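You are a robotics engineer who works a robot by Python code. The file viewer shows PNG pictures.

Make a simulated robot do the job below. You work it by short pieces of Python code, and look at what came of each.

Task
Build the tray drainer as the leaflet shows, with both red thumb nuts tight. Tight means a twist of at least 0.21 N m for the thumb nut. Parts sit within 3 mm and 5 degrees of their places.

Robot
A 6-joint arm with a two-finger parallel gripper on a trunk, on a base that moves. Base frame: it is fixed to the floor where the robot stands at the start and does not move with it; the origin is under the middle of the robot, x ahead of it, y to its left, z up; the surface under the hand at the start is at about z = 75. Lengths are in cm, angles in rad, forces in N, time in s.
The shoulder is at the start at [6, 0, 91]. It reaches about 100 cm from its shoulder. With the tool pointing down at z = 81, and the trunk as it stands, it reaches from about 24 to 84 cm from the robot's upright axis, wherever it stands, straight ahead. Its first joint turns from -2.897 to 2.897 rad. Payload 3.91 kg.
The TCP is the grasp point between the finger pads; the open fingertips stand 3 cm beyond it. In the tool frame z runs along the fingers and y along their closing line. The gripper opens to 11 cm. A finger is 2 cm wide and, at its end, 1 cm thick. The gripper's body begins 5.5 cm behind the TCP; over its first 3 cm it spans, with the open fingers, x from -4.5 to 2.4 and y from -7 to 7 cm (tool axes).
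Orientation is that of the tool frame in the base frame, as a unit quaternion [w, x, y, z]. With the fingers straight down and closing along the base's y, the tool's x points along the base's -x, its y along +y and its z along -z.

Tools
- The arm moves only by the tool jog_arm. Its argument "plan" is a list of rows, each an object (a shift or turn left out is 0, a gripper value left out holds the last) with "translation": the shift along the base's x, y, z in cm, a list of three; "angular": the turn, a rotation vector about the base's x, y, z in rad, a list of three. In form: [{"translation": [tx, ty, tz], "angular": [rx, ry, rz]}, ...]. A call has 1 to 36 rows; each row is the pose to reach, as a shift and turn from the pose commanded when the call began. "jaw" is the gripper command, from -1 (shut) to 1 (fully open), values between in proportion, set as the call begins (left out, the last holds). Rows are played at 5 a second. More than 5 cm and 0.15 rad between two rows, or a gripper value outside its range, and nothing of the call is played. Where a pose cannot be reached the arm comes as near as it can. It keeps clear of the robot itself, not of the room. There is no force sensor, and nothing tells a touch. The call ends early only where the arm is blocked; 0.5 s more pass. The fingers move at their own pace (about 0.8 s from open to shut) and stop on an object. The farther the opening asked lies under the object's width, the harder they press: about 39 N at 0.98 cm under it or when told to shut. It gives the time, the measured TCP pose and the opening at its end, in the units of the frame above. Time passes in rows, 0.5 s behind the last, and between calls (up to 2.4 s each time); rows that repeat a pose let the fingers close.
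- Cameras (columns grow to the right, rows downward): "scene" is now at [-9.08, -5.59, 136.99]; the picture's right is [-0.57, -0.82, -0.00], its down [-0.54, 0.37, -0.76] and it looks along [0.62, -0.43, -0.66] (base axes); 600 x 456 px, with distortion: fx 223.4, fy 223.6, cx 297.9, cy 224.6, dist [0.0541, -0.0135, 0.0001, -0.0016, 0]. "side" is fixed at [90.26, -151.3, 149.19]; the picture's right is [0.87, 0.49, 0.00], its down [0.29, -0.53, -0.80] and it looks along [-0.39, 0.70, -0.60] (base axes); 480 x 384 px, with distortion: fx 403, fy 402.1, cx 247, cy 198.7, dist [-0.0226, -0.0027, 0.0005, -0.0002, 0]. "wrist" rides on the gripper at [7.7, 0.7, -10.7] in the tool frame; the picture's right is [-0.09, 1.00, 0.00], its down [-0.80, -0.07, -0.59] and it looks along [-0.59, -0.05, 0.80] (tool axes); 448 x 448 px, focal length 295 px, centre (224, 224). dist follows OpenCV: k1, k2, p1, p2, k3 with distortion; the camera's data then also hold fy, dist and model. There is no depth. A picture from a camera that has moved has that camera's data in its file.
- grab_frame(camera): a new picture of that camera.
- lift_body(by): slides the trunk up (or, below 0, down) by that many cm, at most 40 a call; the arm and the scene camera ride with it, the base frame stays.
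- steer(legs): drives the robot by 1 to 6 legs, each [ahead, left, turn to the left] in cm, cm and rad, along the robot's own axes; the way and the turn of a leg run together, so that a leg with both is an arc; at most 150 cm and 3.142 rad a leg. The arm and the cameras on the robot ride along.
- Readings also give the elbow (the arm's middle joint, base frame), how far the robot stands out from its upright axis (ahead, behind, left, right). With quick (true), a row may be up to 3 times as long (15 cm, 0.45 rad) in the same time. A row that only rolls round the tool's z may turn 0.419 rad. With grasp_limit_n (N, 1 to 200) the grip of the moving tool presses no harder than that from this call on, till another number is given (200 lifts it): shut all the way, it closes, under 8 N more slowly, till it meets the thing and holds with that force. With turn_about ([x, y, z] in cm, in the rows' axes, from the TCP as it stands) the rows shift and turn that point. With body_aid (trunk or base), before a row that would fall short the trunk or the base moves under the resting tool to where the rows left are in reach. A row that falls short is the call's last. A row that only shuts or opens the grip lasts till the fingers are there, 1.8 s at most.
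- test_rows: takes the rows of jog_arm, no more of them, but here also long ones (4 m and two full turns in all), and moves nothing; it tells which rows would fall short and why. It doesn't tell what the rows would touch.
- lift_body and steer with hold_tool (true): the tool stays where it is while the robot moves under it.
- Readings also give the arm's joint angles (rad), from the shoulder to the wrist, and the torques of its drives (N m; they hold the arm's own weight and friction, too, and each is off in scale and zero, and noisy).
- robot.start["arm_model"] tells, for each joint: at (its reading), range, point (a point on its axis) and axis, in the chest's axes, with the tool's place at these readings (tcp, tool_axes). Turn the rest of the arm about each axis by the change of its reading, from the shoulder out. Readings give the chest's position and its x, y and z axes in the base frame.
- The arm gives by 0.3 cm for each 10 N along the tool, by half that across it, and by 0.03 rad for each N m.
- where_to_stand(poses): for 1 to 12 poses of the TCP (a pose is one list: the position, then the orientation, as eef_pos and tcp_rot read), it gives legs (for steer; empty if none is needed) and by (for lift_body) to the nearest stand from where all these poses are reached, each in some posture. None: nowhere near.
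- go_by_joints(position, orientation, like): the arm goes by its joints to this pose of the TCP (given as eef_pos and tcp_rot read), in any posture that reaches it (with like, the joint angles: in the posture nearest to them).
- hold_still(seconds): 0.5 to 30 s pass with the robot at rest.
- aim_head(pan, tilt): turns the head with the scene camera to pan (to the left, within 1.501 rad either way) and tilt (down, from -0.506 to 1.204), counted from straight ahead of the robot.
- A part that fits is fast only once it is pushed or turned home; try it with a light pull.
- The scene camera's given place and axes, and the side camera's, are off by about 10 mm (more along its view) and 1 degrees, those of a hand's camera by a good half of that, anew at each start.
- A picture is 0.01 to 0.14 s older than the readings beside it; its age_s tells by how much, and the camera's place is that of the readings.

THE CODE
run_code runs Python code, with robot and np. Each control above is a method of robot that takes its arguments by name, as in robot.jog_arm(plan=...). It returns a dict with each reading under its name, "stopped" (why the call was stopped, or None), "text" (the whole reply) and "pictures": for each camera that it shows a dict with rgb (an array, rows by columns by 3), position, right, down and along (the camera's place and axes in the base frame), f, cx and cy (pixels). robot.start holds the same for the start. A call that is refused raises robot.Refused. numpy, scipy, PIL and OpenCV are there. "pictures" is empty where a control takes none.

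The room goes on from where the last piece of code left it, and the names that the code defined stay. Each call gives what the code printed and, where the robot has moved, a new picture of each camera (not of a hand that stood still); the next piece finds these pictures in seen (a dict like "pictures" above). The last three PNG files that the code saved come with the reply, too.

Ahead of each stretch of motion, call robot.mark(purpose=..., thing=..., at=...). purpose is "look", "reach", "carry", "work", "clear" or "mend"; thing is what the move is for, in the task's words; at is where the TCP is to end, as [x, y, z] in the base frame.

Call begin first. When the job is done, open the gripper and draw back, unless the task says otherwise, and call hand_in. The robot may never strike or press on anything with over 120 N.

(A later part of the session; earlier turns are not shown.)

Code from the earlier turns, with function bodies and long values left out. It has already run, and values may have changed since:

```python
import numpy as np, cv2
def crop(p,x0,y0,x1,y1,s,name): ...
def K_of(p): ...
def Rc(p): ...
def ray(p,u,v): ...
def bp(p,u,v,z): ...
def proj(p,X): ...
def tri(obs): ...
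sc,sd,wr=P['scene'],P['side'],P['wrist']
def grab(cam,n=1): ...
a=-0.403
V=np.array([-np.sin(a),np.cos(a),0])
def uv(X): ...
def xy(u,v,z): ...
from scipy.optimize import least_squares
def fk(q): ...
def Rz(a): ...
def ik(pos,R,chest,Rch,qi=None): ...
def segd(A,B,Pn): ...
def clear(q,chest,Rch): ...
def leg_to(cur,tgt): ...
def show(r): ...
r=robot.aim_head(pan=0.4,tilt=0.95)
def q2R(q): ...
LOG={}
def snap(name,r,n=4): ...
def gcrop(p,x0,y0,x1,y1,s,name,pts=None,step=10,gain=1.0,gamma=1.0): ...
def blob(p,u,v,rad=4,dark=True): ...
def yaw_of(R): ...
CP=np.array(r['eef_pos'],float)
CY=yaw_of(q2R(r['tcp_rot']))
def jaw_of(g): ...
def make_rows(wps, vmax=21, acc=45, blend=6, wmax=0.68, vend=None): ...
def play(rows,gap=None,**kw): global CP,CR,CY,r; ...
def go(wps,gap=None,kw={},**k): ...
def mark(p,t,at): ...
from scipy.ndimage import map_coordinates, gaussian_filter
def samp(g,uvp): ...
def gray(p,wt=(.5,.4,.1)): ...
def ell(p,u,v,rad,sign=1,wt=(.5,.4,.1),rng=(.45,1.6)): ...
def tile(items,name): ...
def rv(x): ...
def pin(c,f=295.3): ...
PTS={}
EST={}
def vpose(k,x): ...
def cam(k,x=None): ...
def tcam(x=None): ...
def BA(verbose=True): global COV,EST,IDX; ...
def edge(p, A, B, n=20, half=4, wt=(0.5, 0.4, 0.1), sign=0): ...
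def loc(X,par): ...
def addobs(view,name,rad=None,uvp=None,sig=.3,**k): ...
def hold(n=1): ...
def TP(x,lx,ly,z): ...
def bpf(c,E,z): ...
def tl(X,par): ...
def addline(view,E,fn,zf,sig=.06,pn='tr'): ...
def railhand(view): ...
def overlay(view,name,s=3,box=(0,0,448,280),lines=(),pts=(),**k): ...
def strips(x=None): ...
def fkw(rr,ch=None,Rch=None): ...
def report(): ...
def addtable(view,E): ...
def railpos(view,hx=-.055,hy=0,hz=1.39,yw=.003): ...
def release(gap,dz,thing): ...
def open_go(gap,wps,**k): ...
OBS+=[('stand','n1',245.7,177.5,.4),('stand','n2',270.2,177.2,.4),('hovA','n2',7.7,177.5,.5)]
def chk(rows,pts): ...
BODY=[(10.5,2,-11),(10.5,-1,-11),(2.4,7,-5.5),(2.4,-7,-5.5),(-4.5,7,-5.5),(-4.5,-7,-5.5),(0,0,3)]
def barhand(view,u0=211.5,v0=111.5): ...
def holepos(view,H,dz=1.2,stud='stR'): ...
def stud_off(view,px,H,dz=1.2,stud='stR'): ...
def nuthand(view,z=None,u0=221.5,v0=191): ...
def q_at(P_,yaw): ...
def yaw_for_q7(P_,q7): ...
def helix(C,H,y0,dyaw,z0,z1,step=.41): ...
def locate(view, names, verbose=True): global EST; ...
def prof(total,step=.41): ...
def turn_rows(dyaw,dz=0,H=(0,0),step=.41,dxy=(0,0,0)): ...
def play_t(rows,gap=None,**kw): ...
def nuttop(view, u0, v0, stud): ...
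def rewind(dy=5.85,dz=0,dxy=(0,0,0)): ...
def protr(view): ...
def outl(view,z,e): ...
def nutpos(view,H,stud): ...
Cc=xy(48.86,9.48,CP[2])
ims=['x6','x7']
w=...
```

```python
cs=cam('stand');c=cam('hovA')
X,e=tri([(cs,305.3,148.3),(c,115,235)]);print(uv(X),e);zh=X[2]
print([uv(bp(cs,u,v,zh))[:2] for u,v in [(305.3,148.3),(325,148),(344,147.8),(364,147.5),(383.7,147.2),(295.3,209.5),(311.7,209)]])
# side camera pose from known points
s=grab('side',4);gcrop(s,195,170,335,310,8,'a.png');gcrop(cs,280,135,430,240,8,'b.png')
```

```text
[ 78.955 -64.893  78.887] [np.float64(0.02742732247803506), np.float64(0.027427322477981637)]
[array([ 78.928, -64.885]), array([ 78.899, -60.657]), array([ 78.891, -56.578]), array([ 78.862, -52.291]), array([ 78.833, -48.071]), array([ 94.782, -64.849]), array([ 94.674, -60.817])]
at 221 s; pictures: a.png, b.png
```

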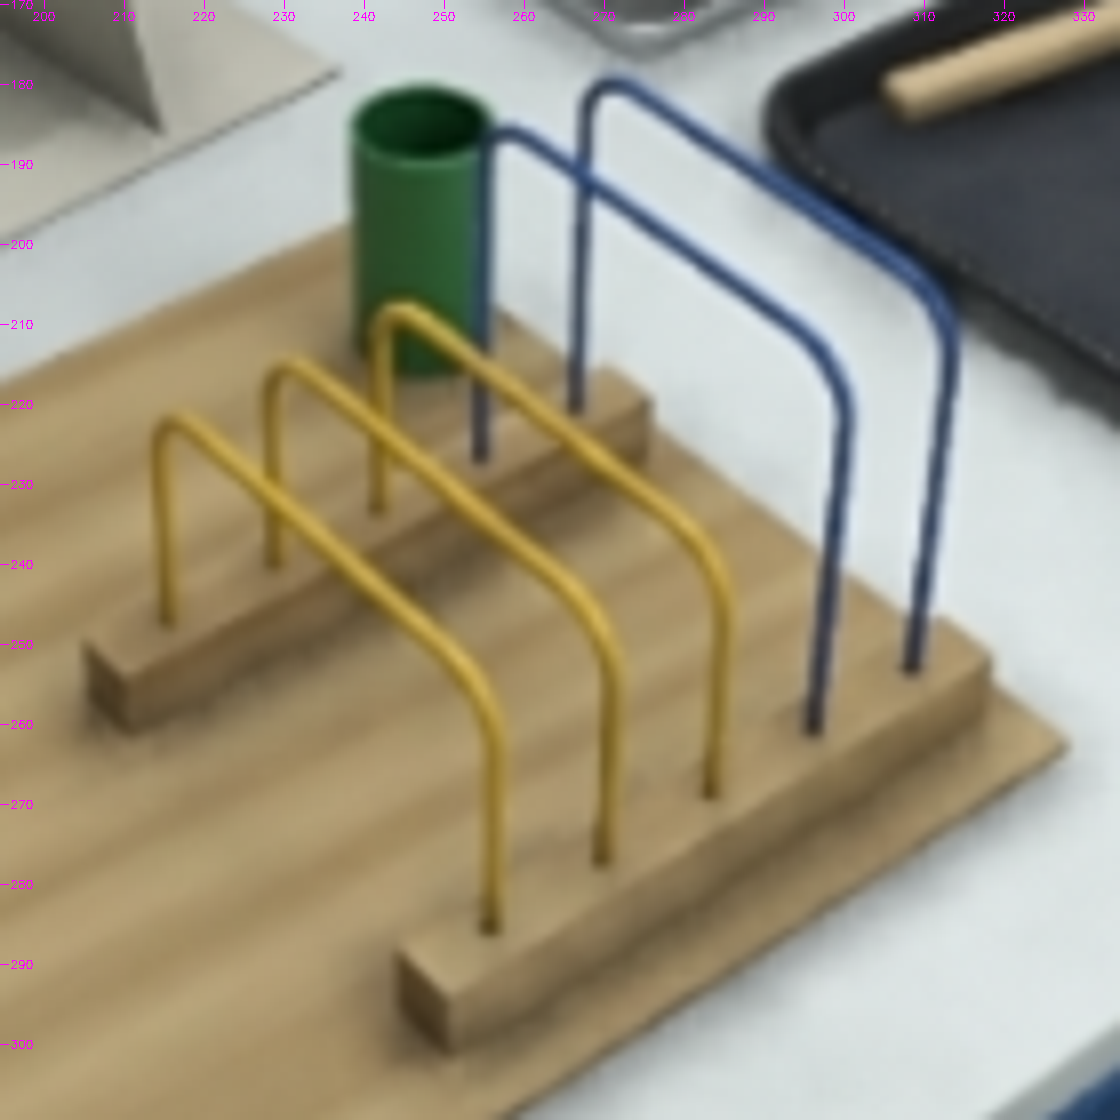

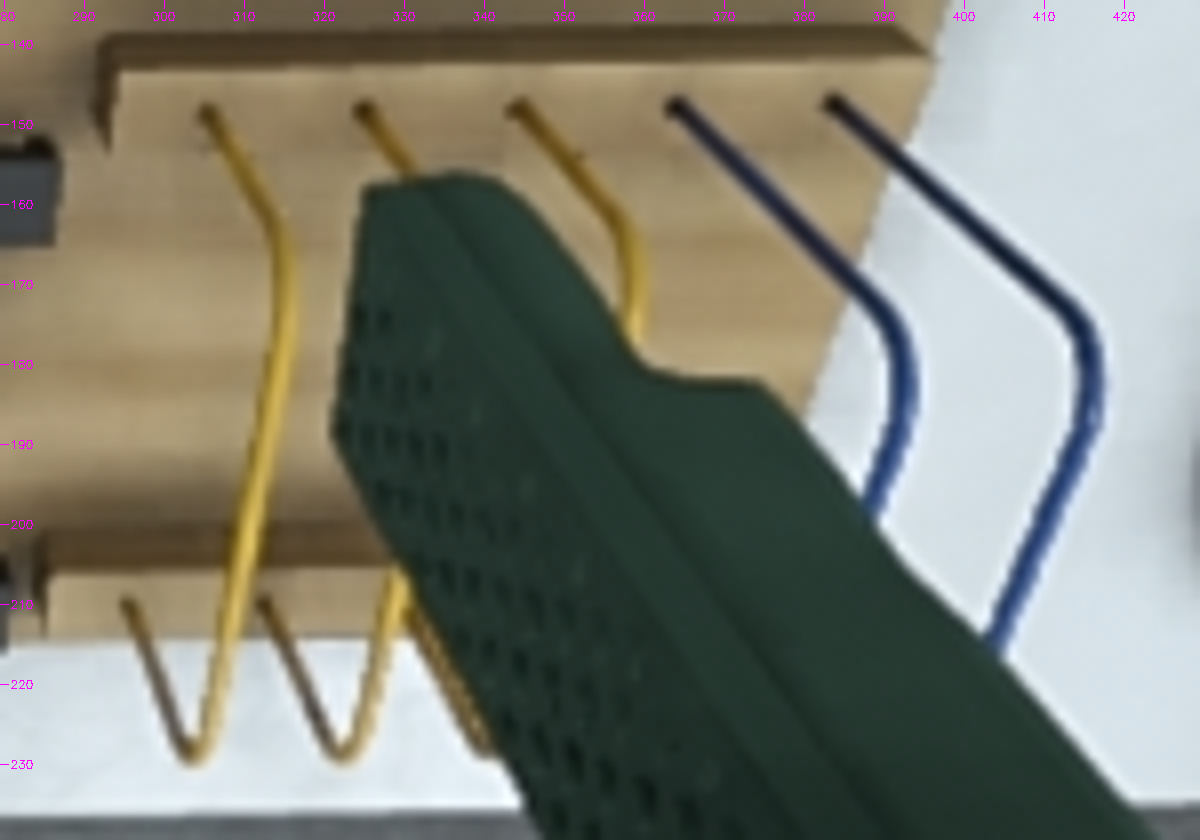

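```python
HV=[-64.88,-60.68,-56.48,-52.28,-48.08]
K3=[xy(78.9,v,78.8) for v in HV]+[xy(94.9,v,78.8) for v in HV];K2=[(215.3,247.5),(228.5,240.3),(241.5,233.3),(254.5,226.7),(266.5,220.5),(255.6,285.5),(269.7,277),(283.2,268.7),(296.2,260.7),(308.4,253)]
for n,(u,v) in dict(FH1=(591,453),FH2=(672,418),FH3=(750,386),FH4=(827,352),FH5=(903,318),NH1=(349,315),NH2=(430,285),NH3=(509,257),NH4=(585,228),NH5=(657,201)).items():
    K3.append(PTS[n](EST));K2.append((225+(u+.5)/8-.5,95+(v+.5)/8-.5))
for n,(u,v) in dict(A0=(132,401),A3=(346,311),A6=(539,230),B0=(171,463),B3=(387,358),b1=(376,489)).items():
    K3.append(PTS[n](EST));K2.append((80+(u+.5)/4-.5,160+(v+.5)/4-.5))
K3=np.array(K3);K2=np.array(K2)
def sdc(d):
    R=rv(d[3:])@Rc(sd);return dict(sd,position=sd['position']+d[:3],right=R[:,0],down=R[:,1],along=R[:,2])
so=least_squares(lambda d:np.r_[(proj(sdc(d),K3)-K2).ravel()/.4,d/[1.5,1.5,1.5,.02,.02,.02]],np.zeros(6));SD=sdc(so.x);print(so.x,np.std(proj(SD,K3)-K2))
def bpv(p,u,v,vv):
    rr=ray(p,u,v);o=p['position'];return uv(o+rr*(vv-o@V)/(rr@V))
for i,pts in [(0,[(225,228.3),(245,245.5)]),(2,[(255,215.5),(275,231)]),(3,[(275,197.3),(290,207.8)]),(4,[(285,188),(303,200)])]: print(i,[bpv(SD,*p_,HV[i]) for p_ in pts])
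print('stand',bpv(cs,313.7,185,HV[0]),bpv(cs,309,210,HV[0]),bpv(cs,389.3,195,HV[3]),bpv(cs,409,205,HV[4]))
X,e=tri([(SD,247.3,184.7),(cs,417.5,113.3),(cam('stand'),417.5,113.3)]);print('cup top',uv(X),e)
```

```text
[-0.688  0.046 -0.     0.002  0.    -0.005] 0.20877109551377385
0 [array([ 83.591, -64.88 ,  88.2  ]), array([ 91.079, -64.88 ,  88.383])]
2 [array([ 84.154, -56.48 ,  88.133]), array([ 91.393, -56.48 ,  88.235])]
3 [array([ 86.299, -52.28 ,  92.904]), array([ 91.426, -52.28 ,  92.954])]
4 [array([ 85.138, -48.08 ,  93.091]), array([ 91.287, -48.08 ,  93.129])]
stand [ 82.45  -64.88   88.604] [ 88.242 -64.88   88.77 ] [ 82.091 -52.28   93.165] [ 84.126 -48.08   93.445]
cup top [ 69.848 -47.688  85.407] [np.float64(0.09054021939288788), np.float64(0.045270109696452045), np.float64(0.045270109696452045)]
at 221 s; pictures: none, as the robot has not moved
```

```python
mark('clear','red thumb nut',CP+[0,0,10])
play(hold(1),gap=4.2)
gh=xy(85.4,HV[0]-.05,89.9);yh=a+.003
mark('reach','yellow hoop',gh)
rows=make_rows([(CP+[0,0,3],CY),(CP+xy(1,-2,14),CY+.05),(xy(72,-35,103),yh),(gh+xy(0,0,12),yh),(gh+[0,0,3],yh),(gh,yh,8)],blend=[1,8,12,7,1.5]);print(len(rows),chk(rows,BODY))
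print([np.round(uv(w_[:3]),1) for w_ in rows[-14:]])
assert chk(rows,BODY)>6
# the fingers stay wide until they are above the nut
play(rows[:4]);play(rows[4:],gap=2.2) if False else None
```

```text
t 221.6 rows 1 stop None uvz [48.742  9.594 82.92 ] err [-0.118  0.114  0.09 ] rot [0.003 0.005 0.002] gap 4.21 
   q [-1.251, 1.306, 0.0, 0.857, 0.007, 0.976, 1.792] tq [0.76, -30.76, 0.56, -6.62, -0.89, 0.42, 0.1] chest z 111.78
29 16.6
[array([ 71.6, -34.5, 102.5]), array([ 73.3, -38.2, 102.6]), array([ 75. , -41.8, 102.7]), array([ 76.7, -45.6, 102.6]), array([ 78.4, -49.3, 102.5]), array([ 80.1, -53. , 102.3]), array([ 81.7, -56.7, 102.2]), array([ 83.4, -60.4, 101.9]), array([ 84.8, -63.6, 100.7]), array([ 85.4, -64.9,  98.2]), array([ 85.4, -64.9,  94.7]), array([ 85.4, -64.9,  92.1]), array([ 85.4, -64.9,  90.5]), array([ 85.4, -64.9,  89.9])]
t 222.9 rows 4 stop None uvz [49.759  7.745 94.05 ] err [-0.061  0.166  0.208] rot [ 0.005  0.002 -0.007] gap 4.21 
   q [-1.232, 1.101, 0.0, 0.948, 0.007, 1.087, 1.742] tq [0.95, -28.81, 0.6, -7.19, -0.94, 0.46, 0.09] chest z 111.78
at 223 s; pictures: scene, wrist, side
```

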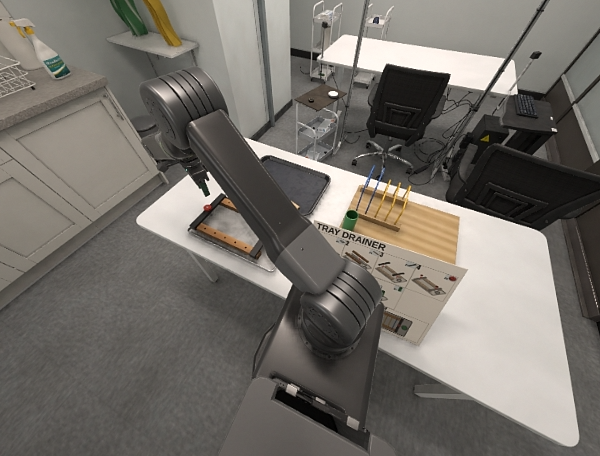

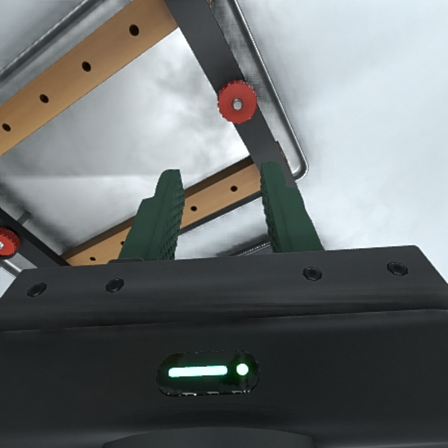

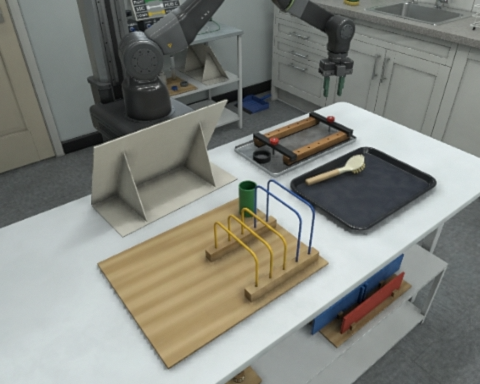

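```python
w=snap('y0',r);locate('y0',['NH2','NH3','NH4','NH5','FH4','FH5','FH1'])
rows=make_rows([(xy(72,-35,103),yh),(gh+xy(0,0,12),yh),(gh+[0,0,3],yh),(gh,yh,8)],blend=[12,7,1.5]);print(len(rows),chk(rows,BODY))
play(rows,gap=2.2)
w=snap('gy1',r);gcrop(w,0,0,448,280,3,'a.png',gamma=.7,step=20)
```

```text
NH2 [  5.898 126.958] [-0.804 -0.808]
   NH3 [43.651 98.237] [-0.532 -0.869]
   NH4 [85.952 66.199] [-0.255 -0.773]
   NH5 [133.627  29.824] [-0.026 -0.868]
   FH4 [193.389 208.124] [0.107 0.053]
   FH5 [233.487 188.277] [0.327 0.133]
   FH1 [ 92.221 258.407] [-0.459  0.066]
   pose fix [ 0.035 -0.047 -0.085] [-0.042  0.039  1.634]
26 16.3
t 229.0 rows 26 stop None uvz [ 85.536 -65.056  90.   ] err [ 0.136 -0.126  0.1  ] rot [ 0.002 -0.002 -0.005] gap 2.2 
   q [0.143, 1.054, 0.0, 1.204, 0.0, 0.88, -0.068] tq [0.87, -27.65, 0.58, -5.38, -0.84, 0.32, 0.1] chest z 111.76
at 229 s; pictures: scene, wrist, side, a.png
```

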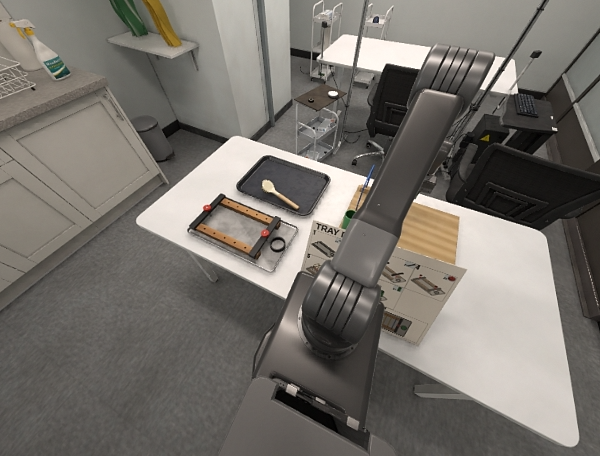

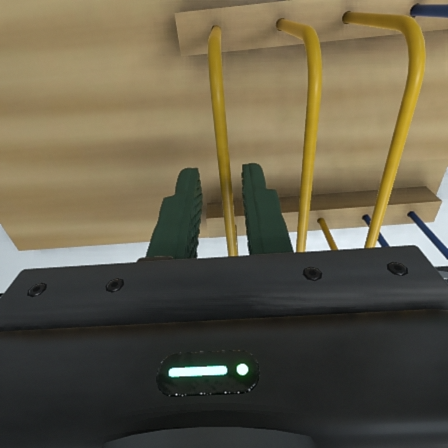

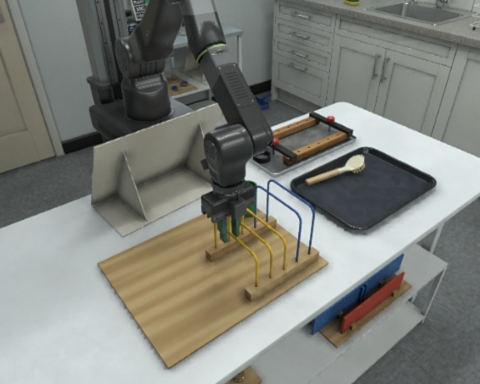

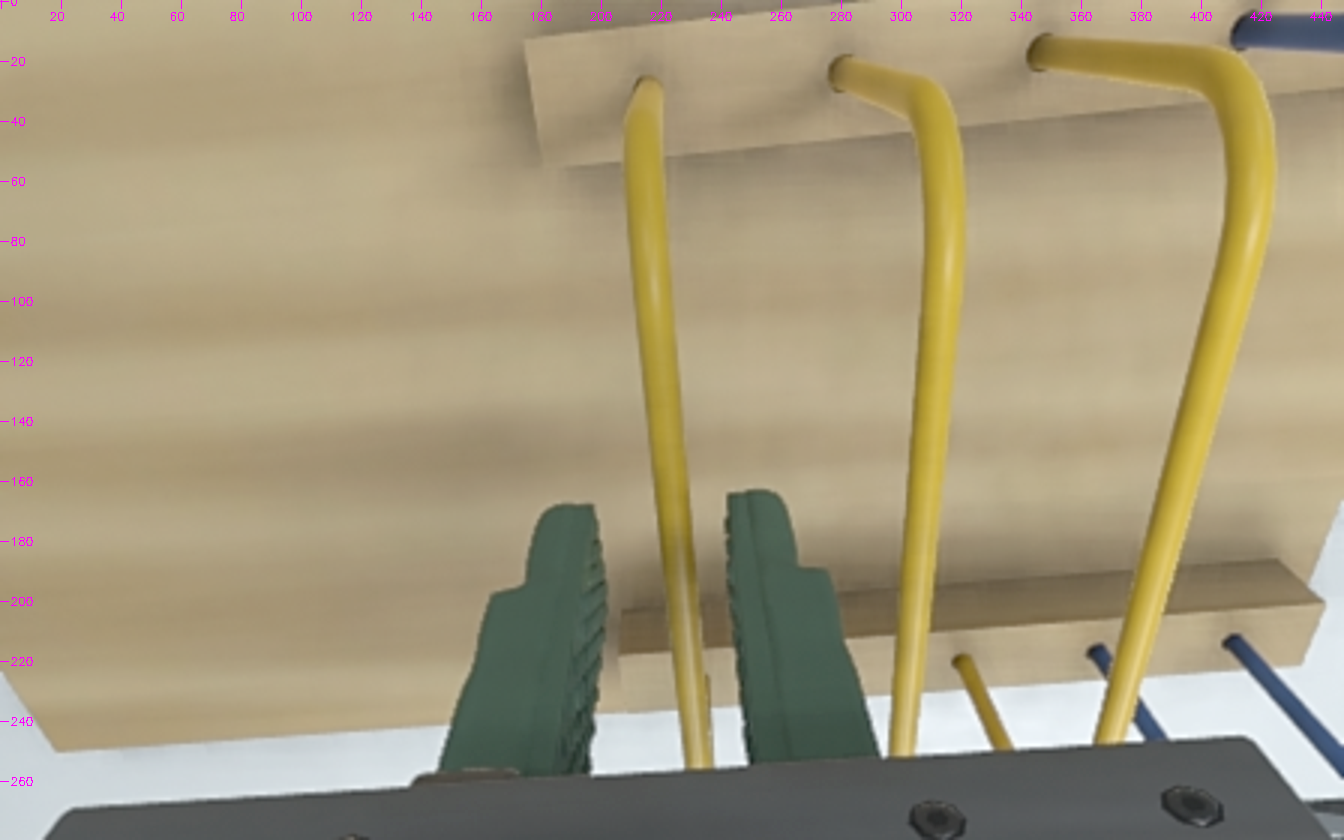

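```python
def colmap(p,col):
    I=p['rgb'].astype(float);s=I.sum(2)+15
    return ((I[...,0]+I[...,1])/2-I[...,2])/s*3 if col=='y' else (I[...,2]-I[...,0])/s*3
def wire(p,A,B,n=12,half=11,col='y'):
    g=gaussian_filter(colmap(p,col),.5);A=np.array(A,float);B=np.array(B,float);d=(B-A)/np.linalg.norm(B-A);nn=np.array([d[1],-d[0]]);rs=np.arange(-half,half+.01,.1);L=[];R_=[]
    for t in np.linspace(0,1,n):
        c=A+(B-A)*t;pr=np.mean([samp(g,c+k*d+rs[:,None]*nn) for k in(-2,-1,0,1,2)],0);gr=np.gradient(gaussian_filter(pr,4));m=len(rs)//2
        L.append(c+rs[gr[:m].argmax()]*nn);R_.append(c+rs[m+gr[m:].argmin()]*nn)
    return np.array(L),np.array(R_)
w=LOG['gy1'];c=cam('gy1')
for nm,A_,B_ in [('y1',(216.5,100),(226,180)),('y2',(312.5,105),(304,200)),('y3',(408,100),(381,205))]:
    L,R_=wire(w,A_,B_,8)
    for z in (88.3,):
        Xl=np.array([uv(x) for x in bpf(c,L,z)]);Xr=np.array([uv(x) for x in bpf(c,R_,z)]);M=(Xl+Xr)/2
        print(nm,z,'u',M[[0,-1],0],'v fit',np.polyfit(M[:,0]-85.5,M[:,1],1),'w',np.mean(Xr[:,1]-Xl[:,1]))
for u,v in [(215.7,30.5),(280.5,24.3),(346.5,17.7),(414,10.5),(320.3,220.3),(365.5,217),(410.5,213.5)]: print(uv(bp(c,u,v,78.85)))
gcrop(w,195,5,300,70,12,'a.png',gamma=.8,step=5)
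```

```text
y1 88.3 u [80.916 84.78 ] v fit [  0.003 -64.775] w 0.5300990879081322
y2 88.3 u [81.477 86.339] v fit [  0.016 -60.658] w 0.5670338611942585
y3 88.3 u [81.628 86.993] v fit [  0.006 -56.604] w 0.6007528990553208
[ 79.025 -64.827  78.85 ]
[ 79.044 -60.673  78.85 ]
[ 79.047 -56.526  78.85 ]
[ 79.028 -52.377  78.85 ]
[ 94.98  -56.401  78.85 ]
[ 94.963 -52.172  78.85 ]
[ 94.921 -48.029  78.85 ]
at 229 s; pictures: a.png
```

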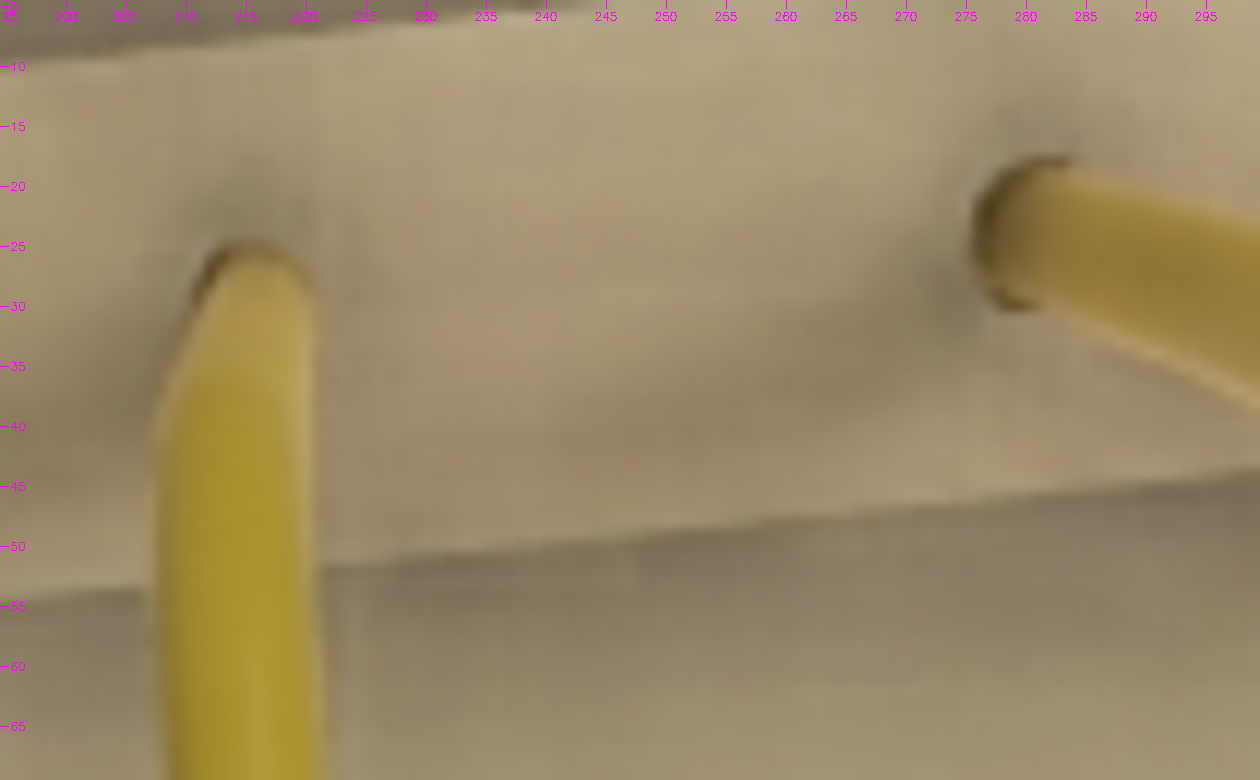

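```python
play(np.array([np.r_[CP+xy(0,.25,0),CY+.007]]))
mark('carry','yellow hoop',TP(EST,5,1.5,90))
play(hold(1),gap=0);w=snap('cy1',r)
go([(CP+[0,0,4.5],CY)],vmax=9)
w=snap('ly1',r)
tile([(LOG['cy1'],190,10,250,180,6,dict(gamma=.8)),(w,190,10,250,180,6,dict(gamma=.8)),(w,195,15,230,60,18,dict(gamma=.8,step=5))],'a.png')
s=grab('side',4);crop(s,195,160,335,310,7,'b.png')
```

```text
t 229.5 rows 1 stop None uvz [ 85.492 -64.825  90.09 ] err [ 0.092 -0.145  0.19 ] rot [ 0.     0.    -0.004] gap 2.2 
   q [0.138, 1.052, 0.0, 1.208, 0.002, 0.88, -0.073] tq [0.82, -27.17, 0.54, -5.8, -0.8, 0.49, 0.03] chest z 111.76
t 230.3 rows 1 stop None uvz [ 85.36  -64.718  89.93 ] err [-0.04  -0.038  0.03 ] rot [ 0.     0.002 -0.004] gap 0.47 
   q [0.138, 1.054, 0.0, 1.208, 0.0, 0.88, -0.073] tq [0.86, -27.31, 0.6, -5.46, -0.74, 0.42, 0.08] chest z 111.76
t 231.6 rows 4 stop None uvz [ 85.399 -64.658  94.42 ] err [-0.001  0.022  0.02 ] rot [ 0.002  0.002 -0.004] gap 0.47 
   q [0.138, 0.979, 0.0, 1.208, 0.002, 0.955, -0.072] tq [0.79, -27.39, 0.52, -6.1, -0.91, 0.43, 0.11] chest z 111.76
at 232 s; pictures: scene, wrist, side, a.png, b.png
```

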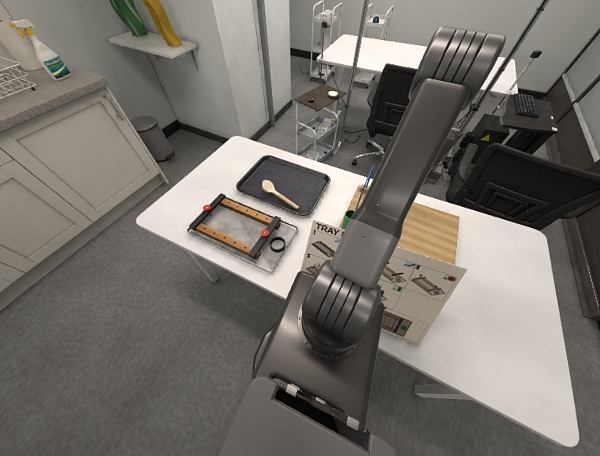

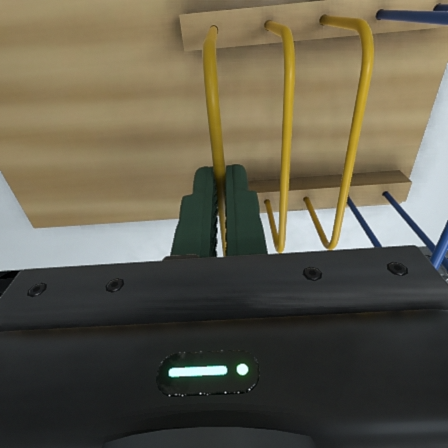

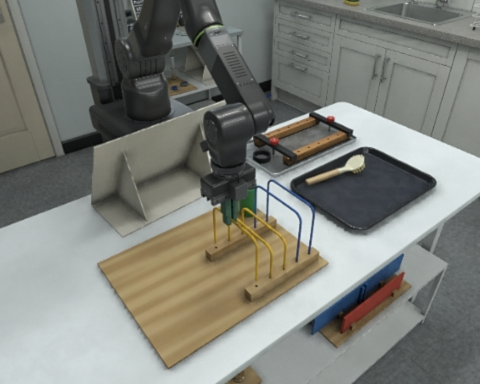

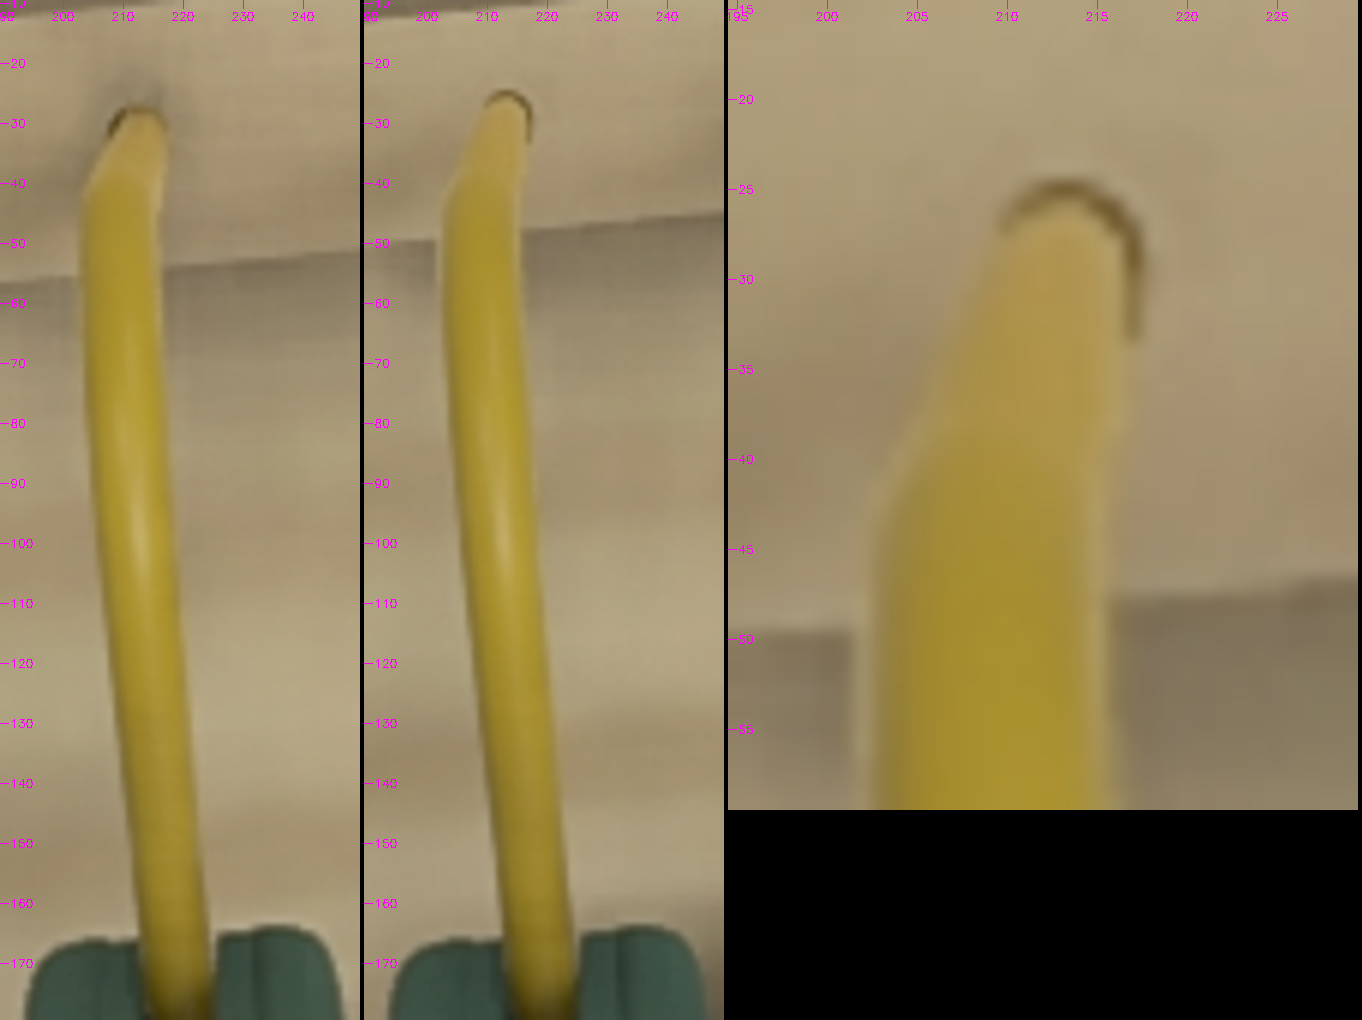

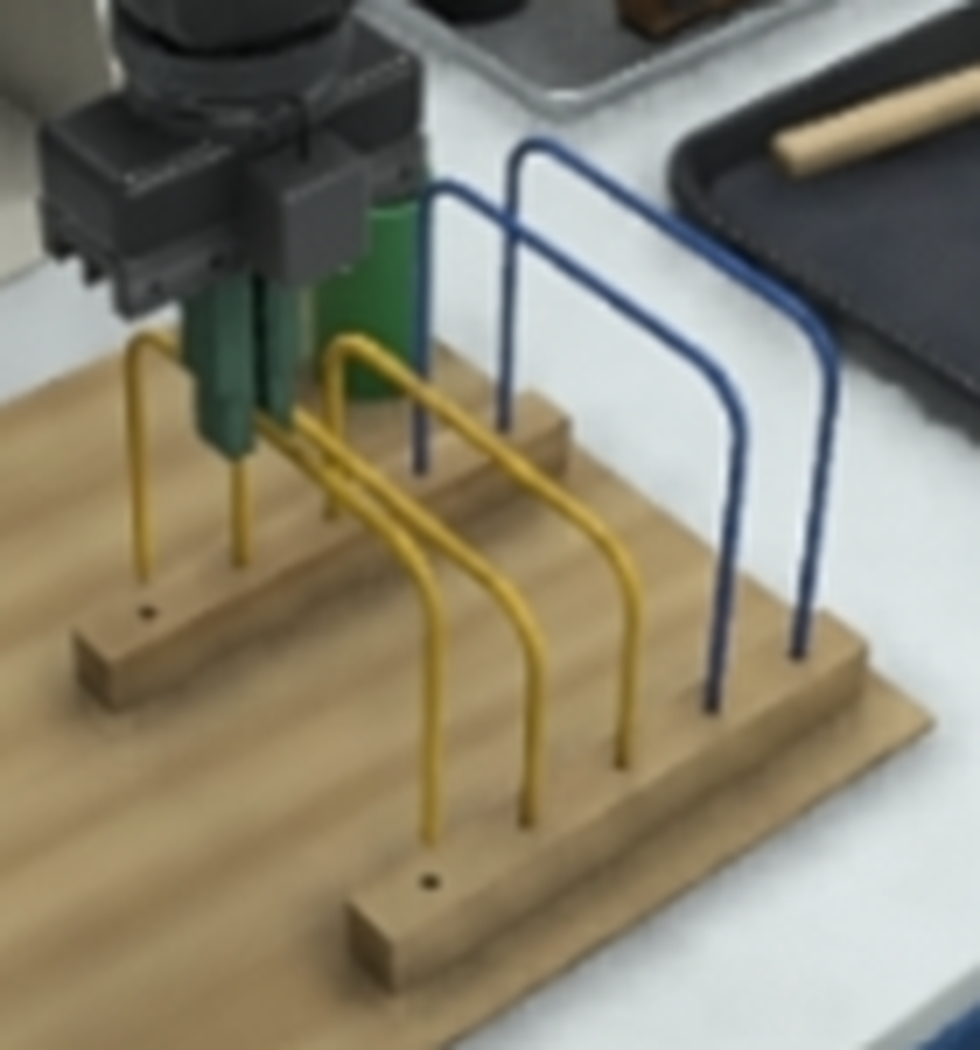

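```python
print('tips',bpv(SD,215.0,242.8,-64.75),bpv(SD,255.9,280.5,-64.75))
HOOPY=[(6.4,0,14.1),(-9.6,0,14.1),(6.4,0,2),(6.4,0,8)]
yt=a+EST['tr'][2]-np.pi/2+.004
tg=TP(EST,5,EST['tg'][0]-6.37-2.5,95)
rows=make_rows([(np.r_[CP[:2],111],CY),(xy(72,-33,110),yt),(tg+xy(4,-3,7),yt),(tg,yt,11)],blend=[5,14,6]);print(len(rows),chk(rows,BODY+HOOPY));print([np.round(uv(w_[:3]),1) for w_ in rows[:14]])
assert chk(rows,BODY+HOOPY)>6
play(rows);w=snap('h1',r);overlay('h1','a.png',pts=[PTS[s+'H%d'%i](EST) for i in range(7) for s in 'NF'],gamma=.8)
gcrop(w,195,15,230,70,16,'b.png',gamma=.9,step=5)
```

```text
tips [ 78.66  -64.75   79.933] [ 94.862 -64.75   80.37 ]
27 16.1
[array([ 85.4, -64.7,  95.2]), array([ 85.4, -64.7,  97.8]), array([ 85.4, -64.7, 101.7]), array([ 85.4, -64.7, 105.8]), array([ 85.1, -64. , 109.1]), array([ 84.2, -61.9, 110.7]), array([ 82.7, -58.3, 110.8]), array([ 81.1, -54.5, 110.7]), array([ 79.5, -50.8, 110.6]), array([ 77.9, -47. , 110.4]), array([ 76.3, -43.3, 110.3]), array([ 74.6, -39.6, 110. ]), array([ 72.9, -35.9, 109.7]), array([ 71.1, -32.3, 109.2])]
t 237.9 rows 27 stop None uvz [49.668  0.205 95.21 ] err [-0.131  0.132  0.21 ] rot [ 0.005  0.003 -0.003] gap 0.47 
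   q [-1.199, 0.956, 0.0, 1.23, 0.005, 0.951, 1.271] tq [1.16, -27.06, 0.62, -6.12, -0.74, 0.33, 0.02] chest z 111.79
at 238 s; pictures: scene, wrist, side, a.png, b.png
```

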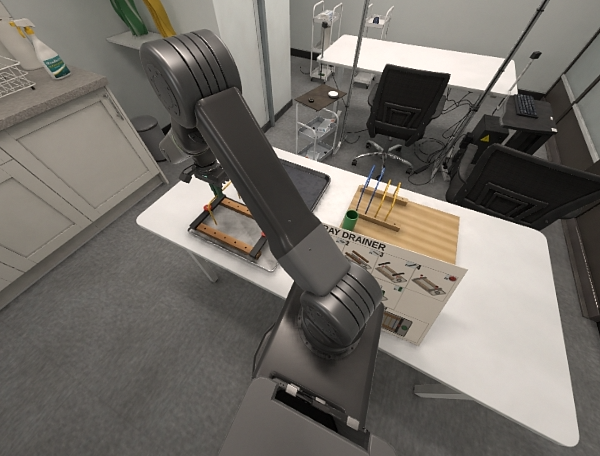

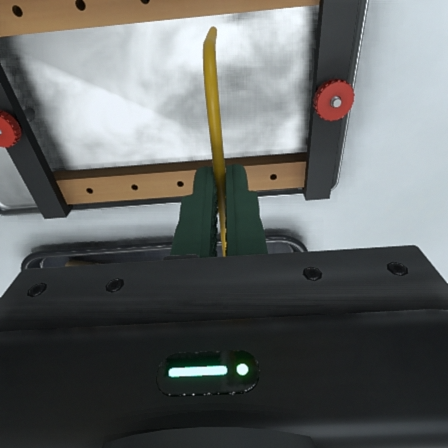

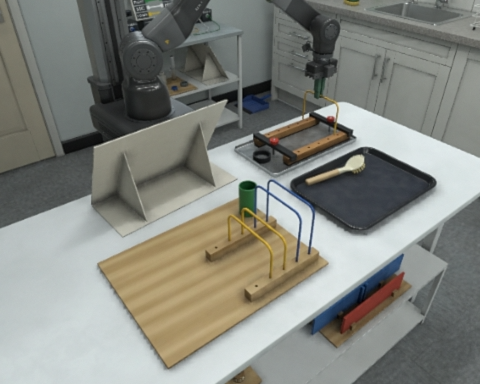

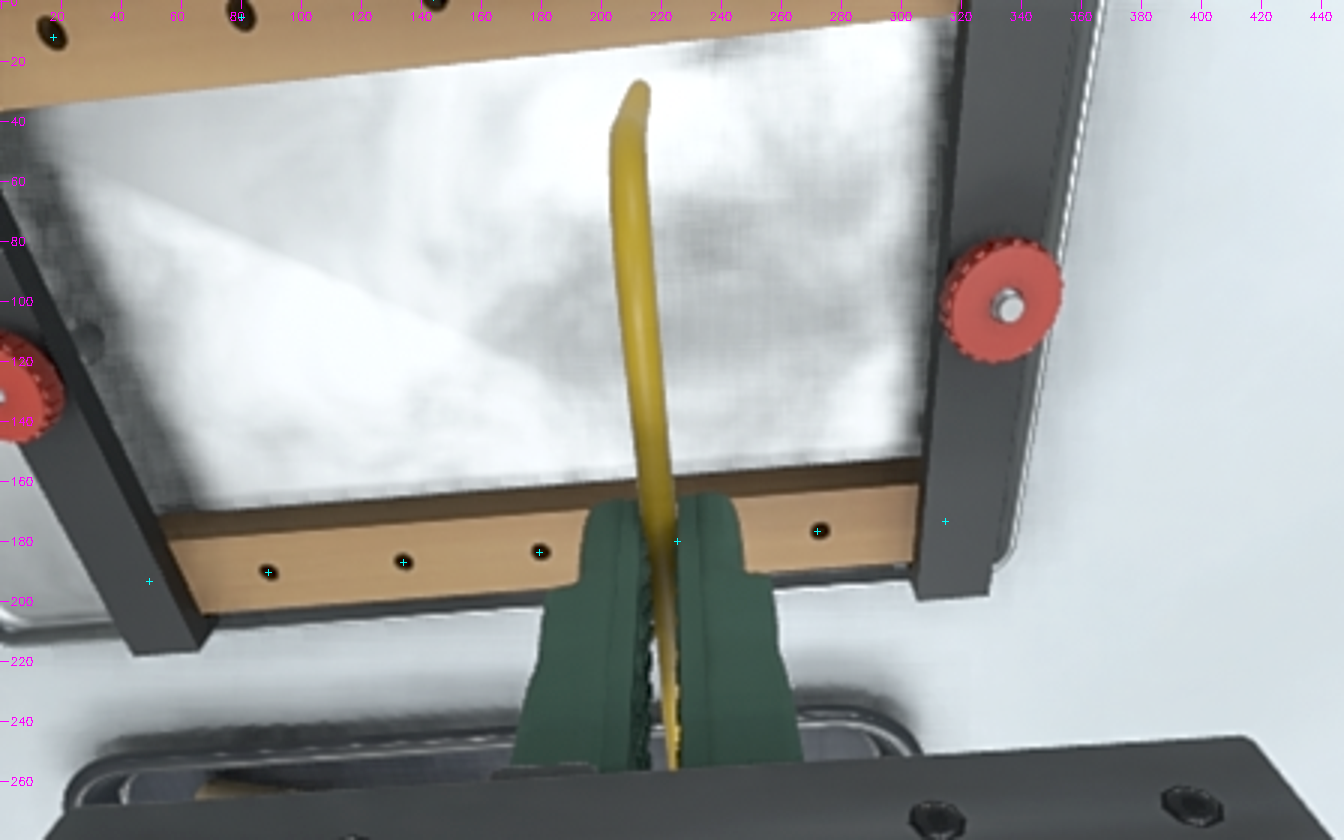

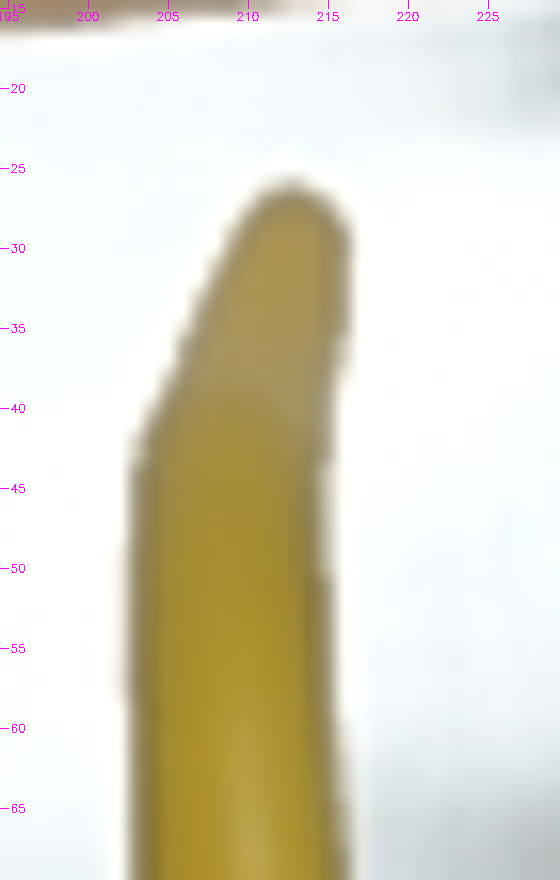

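```python
def hoop_pts(x,Lg,rc):
    # x: near-leg x, y of bar at grasp, z of bar, roll, pitch, yaw ; centreline in the tool frame (near half, densely)
    t=np.linspace(0,np.pi/2,25);xn=x[0]
    P_=np.vstack([np.c_[np.linspace(-3,xn-rc,30),np.zeros(30),np.zeros(30)],np.c_[xn-rc+rc*np.sin(t),0*t,rc-rc*np.cos(t)][1:],np.c_[np.full(30,xn),np.zeros(30),np.linspace(rc,Lg-.4,30)][1:]])
    R=rv([x[3],x[4],x[5]]);o=np.array([0,x[1],x[2]]);return P_@R.T+o,np.array([[xn,0,Lg],[xn-16,0,Lg]])@R.T+o
def contour(p,col,rows_=(8,160),cols=(196,232)):
    g=cv2.resize(gaussian_filter(colmap(p,col),.4),None,fx=8,fy=8,interpolation=cv2.INTER_CUBIC);sub=g[rows_[0]*8:rows_[1]*8,cols[0]*8:cols[1]*8]
    return sub
def sil(p,col,r0,r1,thr=None):
    I=p['rgb'].astype(float);g=I[...,2] if col=='y' else I[...,0];cm=colmap(p,col)
    m=(cm>(.25 if col=='y' else .25)).astype(np.uint8);m[:,:196]=0;m[:,236:]=0;m[:r0]=0;m[r1+3:]=0
    n,lab=cv2.connectedComponents(m);k=np.bincount(lab[110,200:228][lab[110,200:228]>0]).argmax();m=(lab==k).astype(np.uint8)
    cnt=max(cv2.findContours(m,cv2.RETR_EXTERNAL,cv2.CHAIN_APPROX_NONE)[0],key=len)[:,0].astype(float);cs_=gaussian_filter(cnt,(1.5,0),mode='wrap');T=np.roll(cs_,-1,0)-np.roll(cs_,1,0);N=np.c_[-T[:,1],T[:,0]];N/=np.linalg.norm(N,axis=1)[:,None]
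    gs=gaussian_filter(g,.5);rs=np.arange(-2.5,2.51,.1);E=[]
    for c_,n_ in zip(cs_,N):
        if c_[1]>r1 or (c_[1]>60 and int(c_[1])%4): continue
        gr=np.gradient(gaussian_filter(samp(gs,c_+rs[:,None]*n_),4));k=np.abs(gr).argmax()
        if abs(gr[k])>.8: E.append(c_+rs[k]*n_)
    return np.array(E)
def fit_hoop(view,col,Lg,zb,r0=20,r1=150,xn=6.4):
    p=LOG[view];E=sil(p,col,r0,r1);tc=tcam();D=np.c_[(E-223.5)/tc['f'],np.ones(len(E))]@Rc(tc).T;D/=np.linalg.norm(D,axis=1)[:,None]
    def f(x):
        C=hoop_pts(x,Lg,x[6])[0]-tc['position'];A=C[:-1];B=C[1:]-A
        Ap=A[None]-(D@A.T)[...,None]*D[:,None];Bp=B[None]-(D@B.T)[...,None]*D[:,None]
        t=np.clip(-(Ap*Bp).sum(2)/((Bp*Bp).sum(2)+1e-12),0,1);dd=np.linalg.norm(Ap+t[...,None]*Bp,axis=2);dep=D@A.T
        return np.r_[((dd-x[7])/dep*295).min(1)/.35,(x[:8]-[xn,0,zb,0,0,0,2,.28])/[.3,.1,.1,.03,.004,.02,.6,.03]]
    s=least_squares(f,[xn,0,zb,0,0,0,2,.28],loss='soft_l1');tips=hoop_pts(s.x,Lg,s.x[6])[1]
    print(view,'n',len(E),'rms',np.std(s.fun[:-8]*.35).round(2),np.array2string(s.x,precision=4),'\n tips',tips.ravel());return tips,E
tips,E=fit_hoop('h1','y',12.3,1.82)
locate('h1',['FH1','FH2','FH3','FH5','NH1']);
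def legs(view,tips,i):
    t,R=vpose(view,EST);d=np.array([uv(t+R@tips[k]-PTS[s+'H%d'%i](EST)) for k,s in enumerate('NF')]);print('tips - holes (near, far)',d[0],d[1]);return d
d=legs('h1',tips,4)
gcrop(w,190,15,240,160,7,'b.png',pts=E)
```

```text
h1 n 113 rms 0.13 [ 6.3976  0.0135  1.8203  0.0089 -0.003  -0.0006  2.6706  0.2838] 
 tips [ 6.361 -0.1   14.139 -9.639 -0.09  14.091]
   FH1 [ 89.25  190.255] [ 0.155 -0.105]
   FH2 [134.206 186.887] [ 0.302 -0.087]
   FH3 [179.806 183.504] [ 0.468 -0.036]
   FH5 [272.949 176.535] [0.819 0.008]
   NH1 [16.777 10.6  ] [-0.42  -1.335]
   pose fix [ 0.048 -0.064 -0.102] [-0.556 -0.575  0.479]
tips - holes (near, far) [2.374 0.011 2.482] [2.407 0.069 2.465]
at 238 s; pictures: b.png
```

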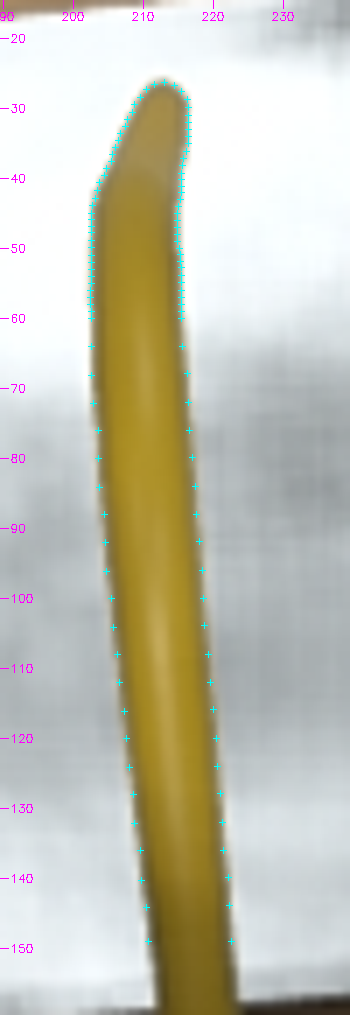

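```python
m=d.mean(0);p0=CP-xy(m[0],m[1],0)
go([(p0+[0,0,-1.2],CY+.002),(p0+[0,0,-2.05],CY+.002,4)],vmax=8,blend=.6)
w=snap('h2',r);locate('h2',['FH2','FH3','FH5','NH2','NH3','NH5']);d=legs('h2',tips,4)
gcrop(w,195,15,230,70,16,'b.png',gamma=.9,step=5,pts=proj(cam('h2'),PTS['NH4'](EST)))
```

```text
t 239.0 rows 4 stop None uvz [47.389  0.223 93.2  ] err [-0.02  0.19  0.25] rot [ 0.005  0.003 -0.005] gap 0.47 
   q [-1.239, 0.976, 0.0, 1.265, 0.005, 0.899, 1.309] tq [0.97, -26.44, 0.63, -5.7, -0.71, 0.31, 0.03] chest z 111.79
   FH2 [135.181 215.099] [0.356 0.459]
   FH3 [181.595 208.489] [ 0.949 -2.883]
   FH5 [274.851 205.392] [0.605 0.696]
   NH2 [80.857 42.564] [0.219 0.014]
   NH3 [145.857  36.301] [0.432 0.156]
   NH5 [279.664  23.327] [0.677 0.383]
   pose fix [-0.039 -0.019  0.032] [-2.187 -1.607  0.04 ]
tips - holes (near, far) [0.03  0.061 0.595] [0.064 0.112 0.605]
at 239 s; pictures: scene, wrist, side, b.png
```

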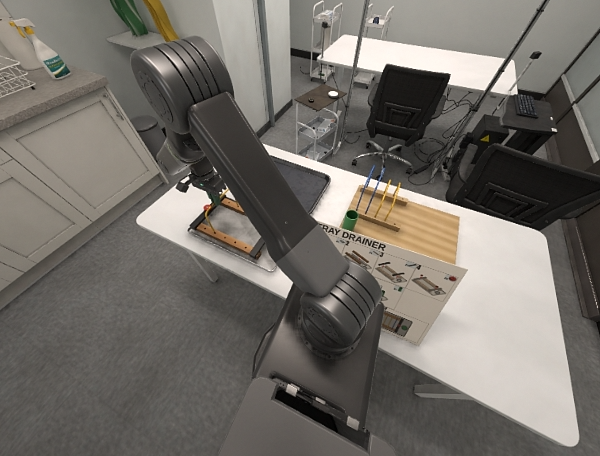

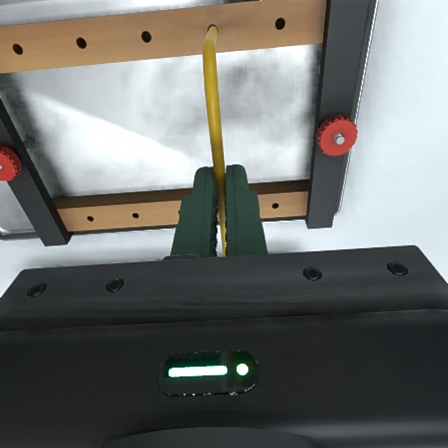

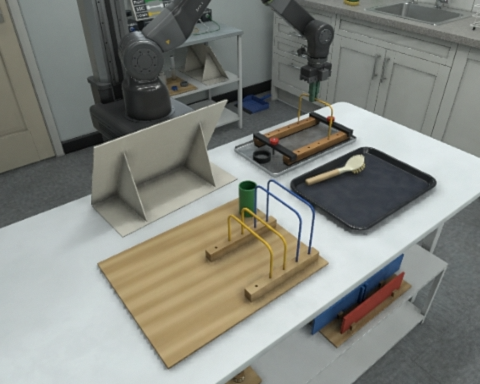

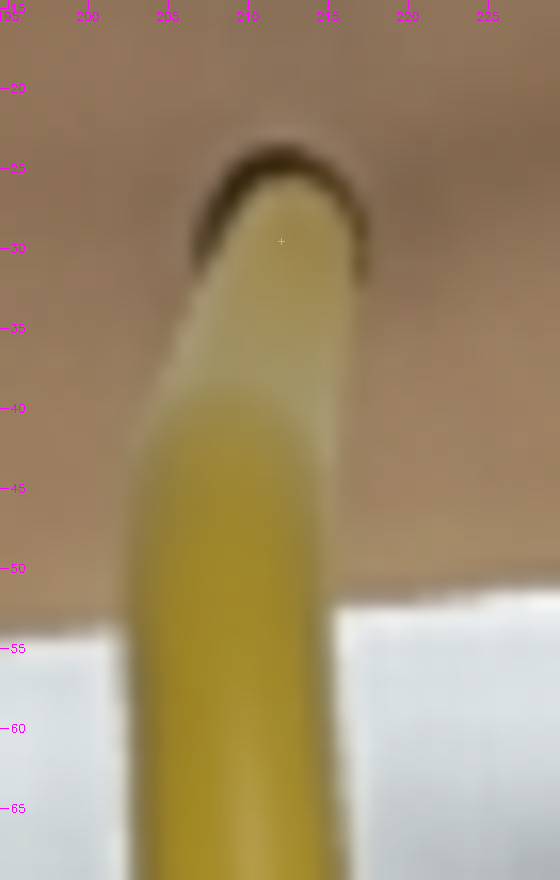

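```python
OBS[:]=[o for o in OBS if not(o[0]=='h2')];locate('h2',['FH2','FH5','NH2','NH3','NH5'],False);d=legs('h2',tips,4);m=d.mean(0)
p0=CP-xy(m[0],m[1]+.02,0)
go([(p0+[0,0,-.3],CY+.002),(p0+[0,0,-1.4],CY+.002,2.5)],vmax=4,blend=.2)
w=snap('h3',r);locate('h3',['FH2','FH5','NH2','NH3','NH5'],False);d=legs('h3',tips,4)
tile([(LOG['h2'],195,15,235,180,6,dict(gamma=.9)),(w,195,15,235,180,6,dict(gamma=.9))],'b.png')
s=grab('side',4);crop(s,245,70,365,175,8,'a.png')
```

```text
tips - holes (near, far) [0.021 0.056 0.513] [0.055 0.113 0.477]
t 240.0 rows 3 stop None uvz [47.32 -0.1  91.63] err [-0.051 -0.028  0.08 ] rot [0.005 0.003 0.001] gap 0.47 
   q [-1.237, 0.998, 0.0, 1.272, 0.007, 0.867, 1.299] tq [1.65, -25.77, 0.59, -5.57, -0.69, 0.43, 0.0] chest z 111.79
tips - holes (near, far) [ 0.02  -0.158 -1.001] [ 0.053  0.025 -1.027]
at 240 s; pictures: scene, wrist, side, b.png, a.png
```

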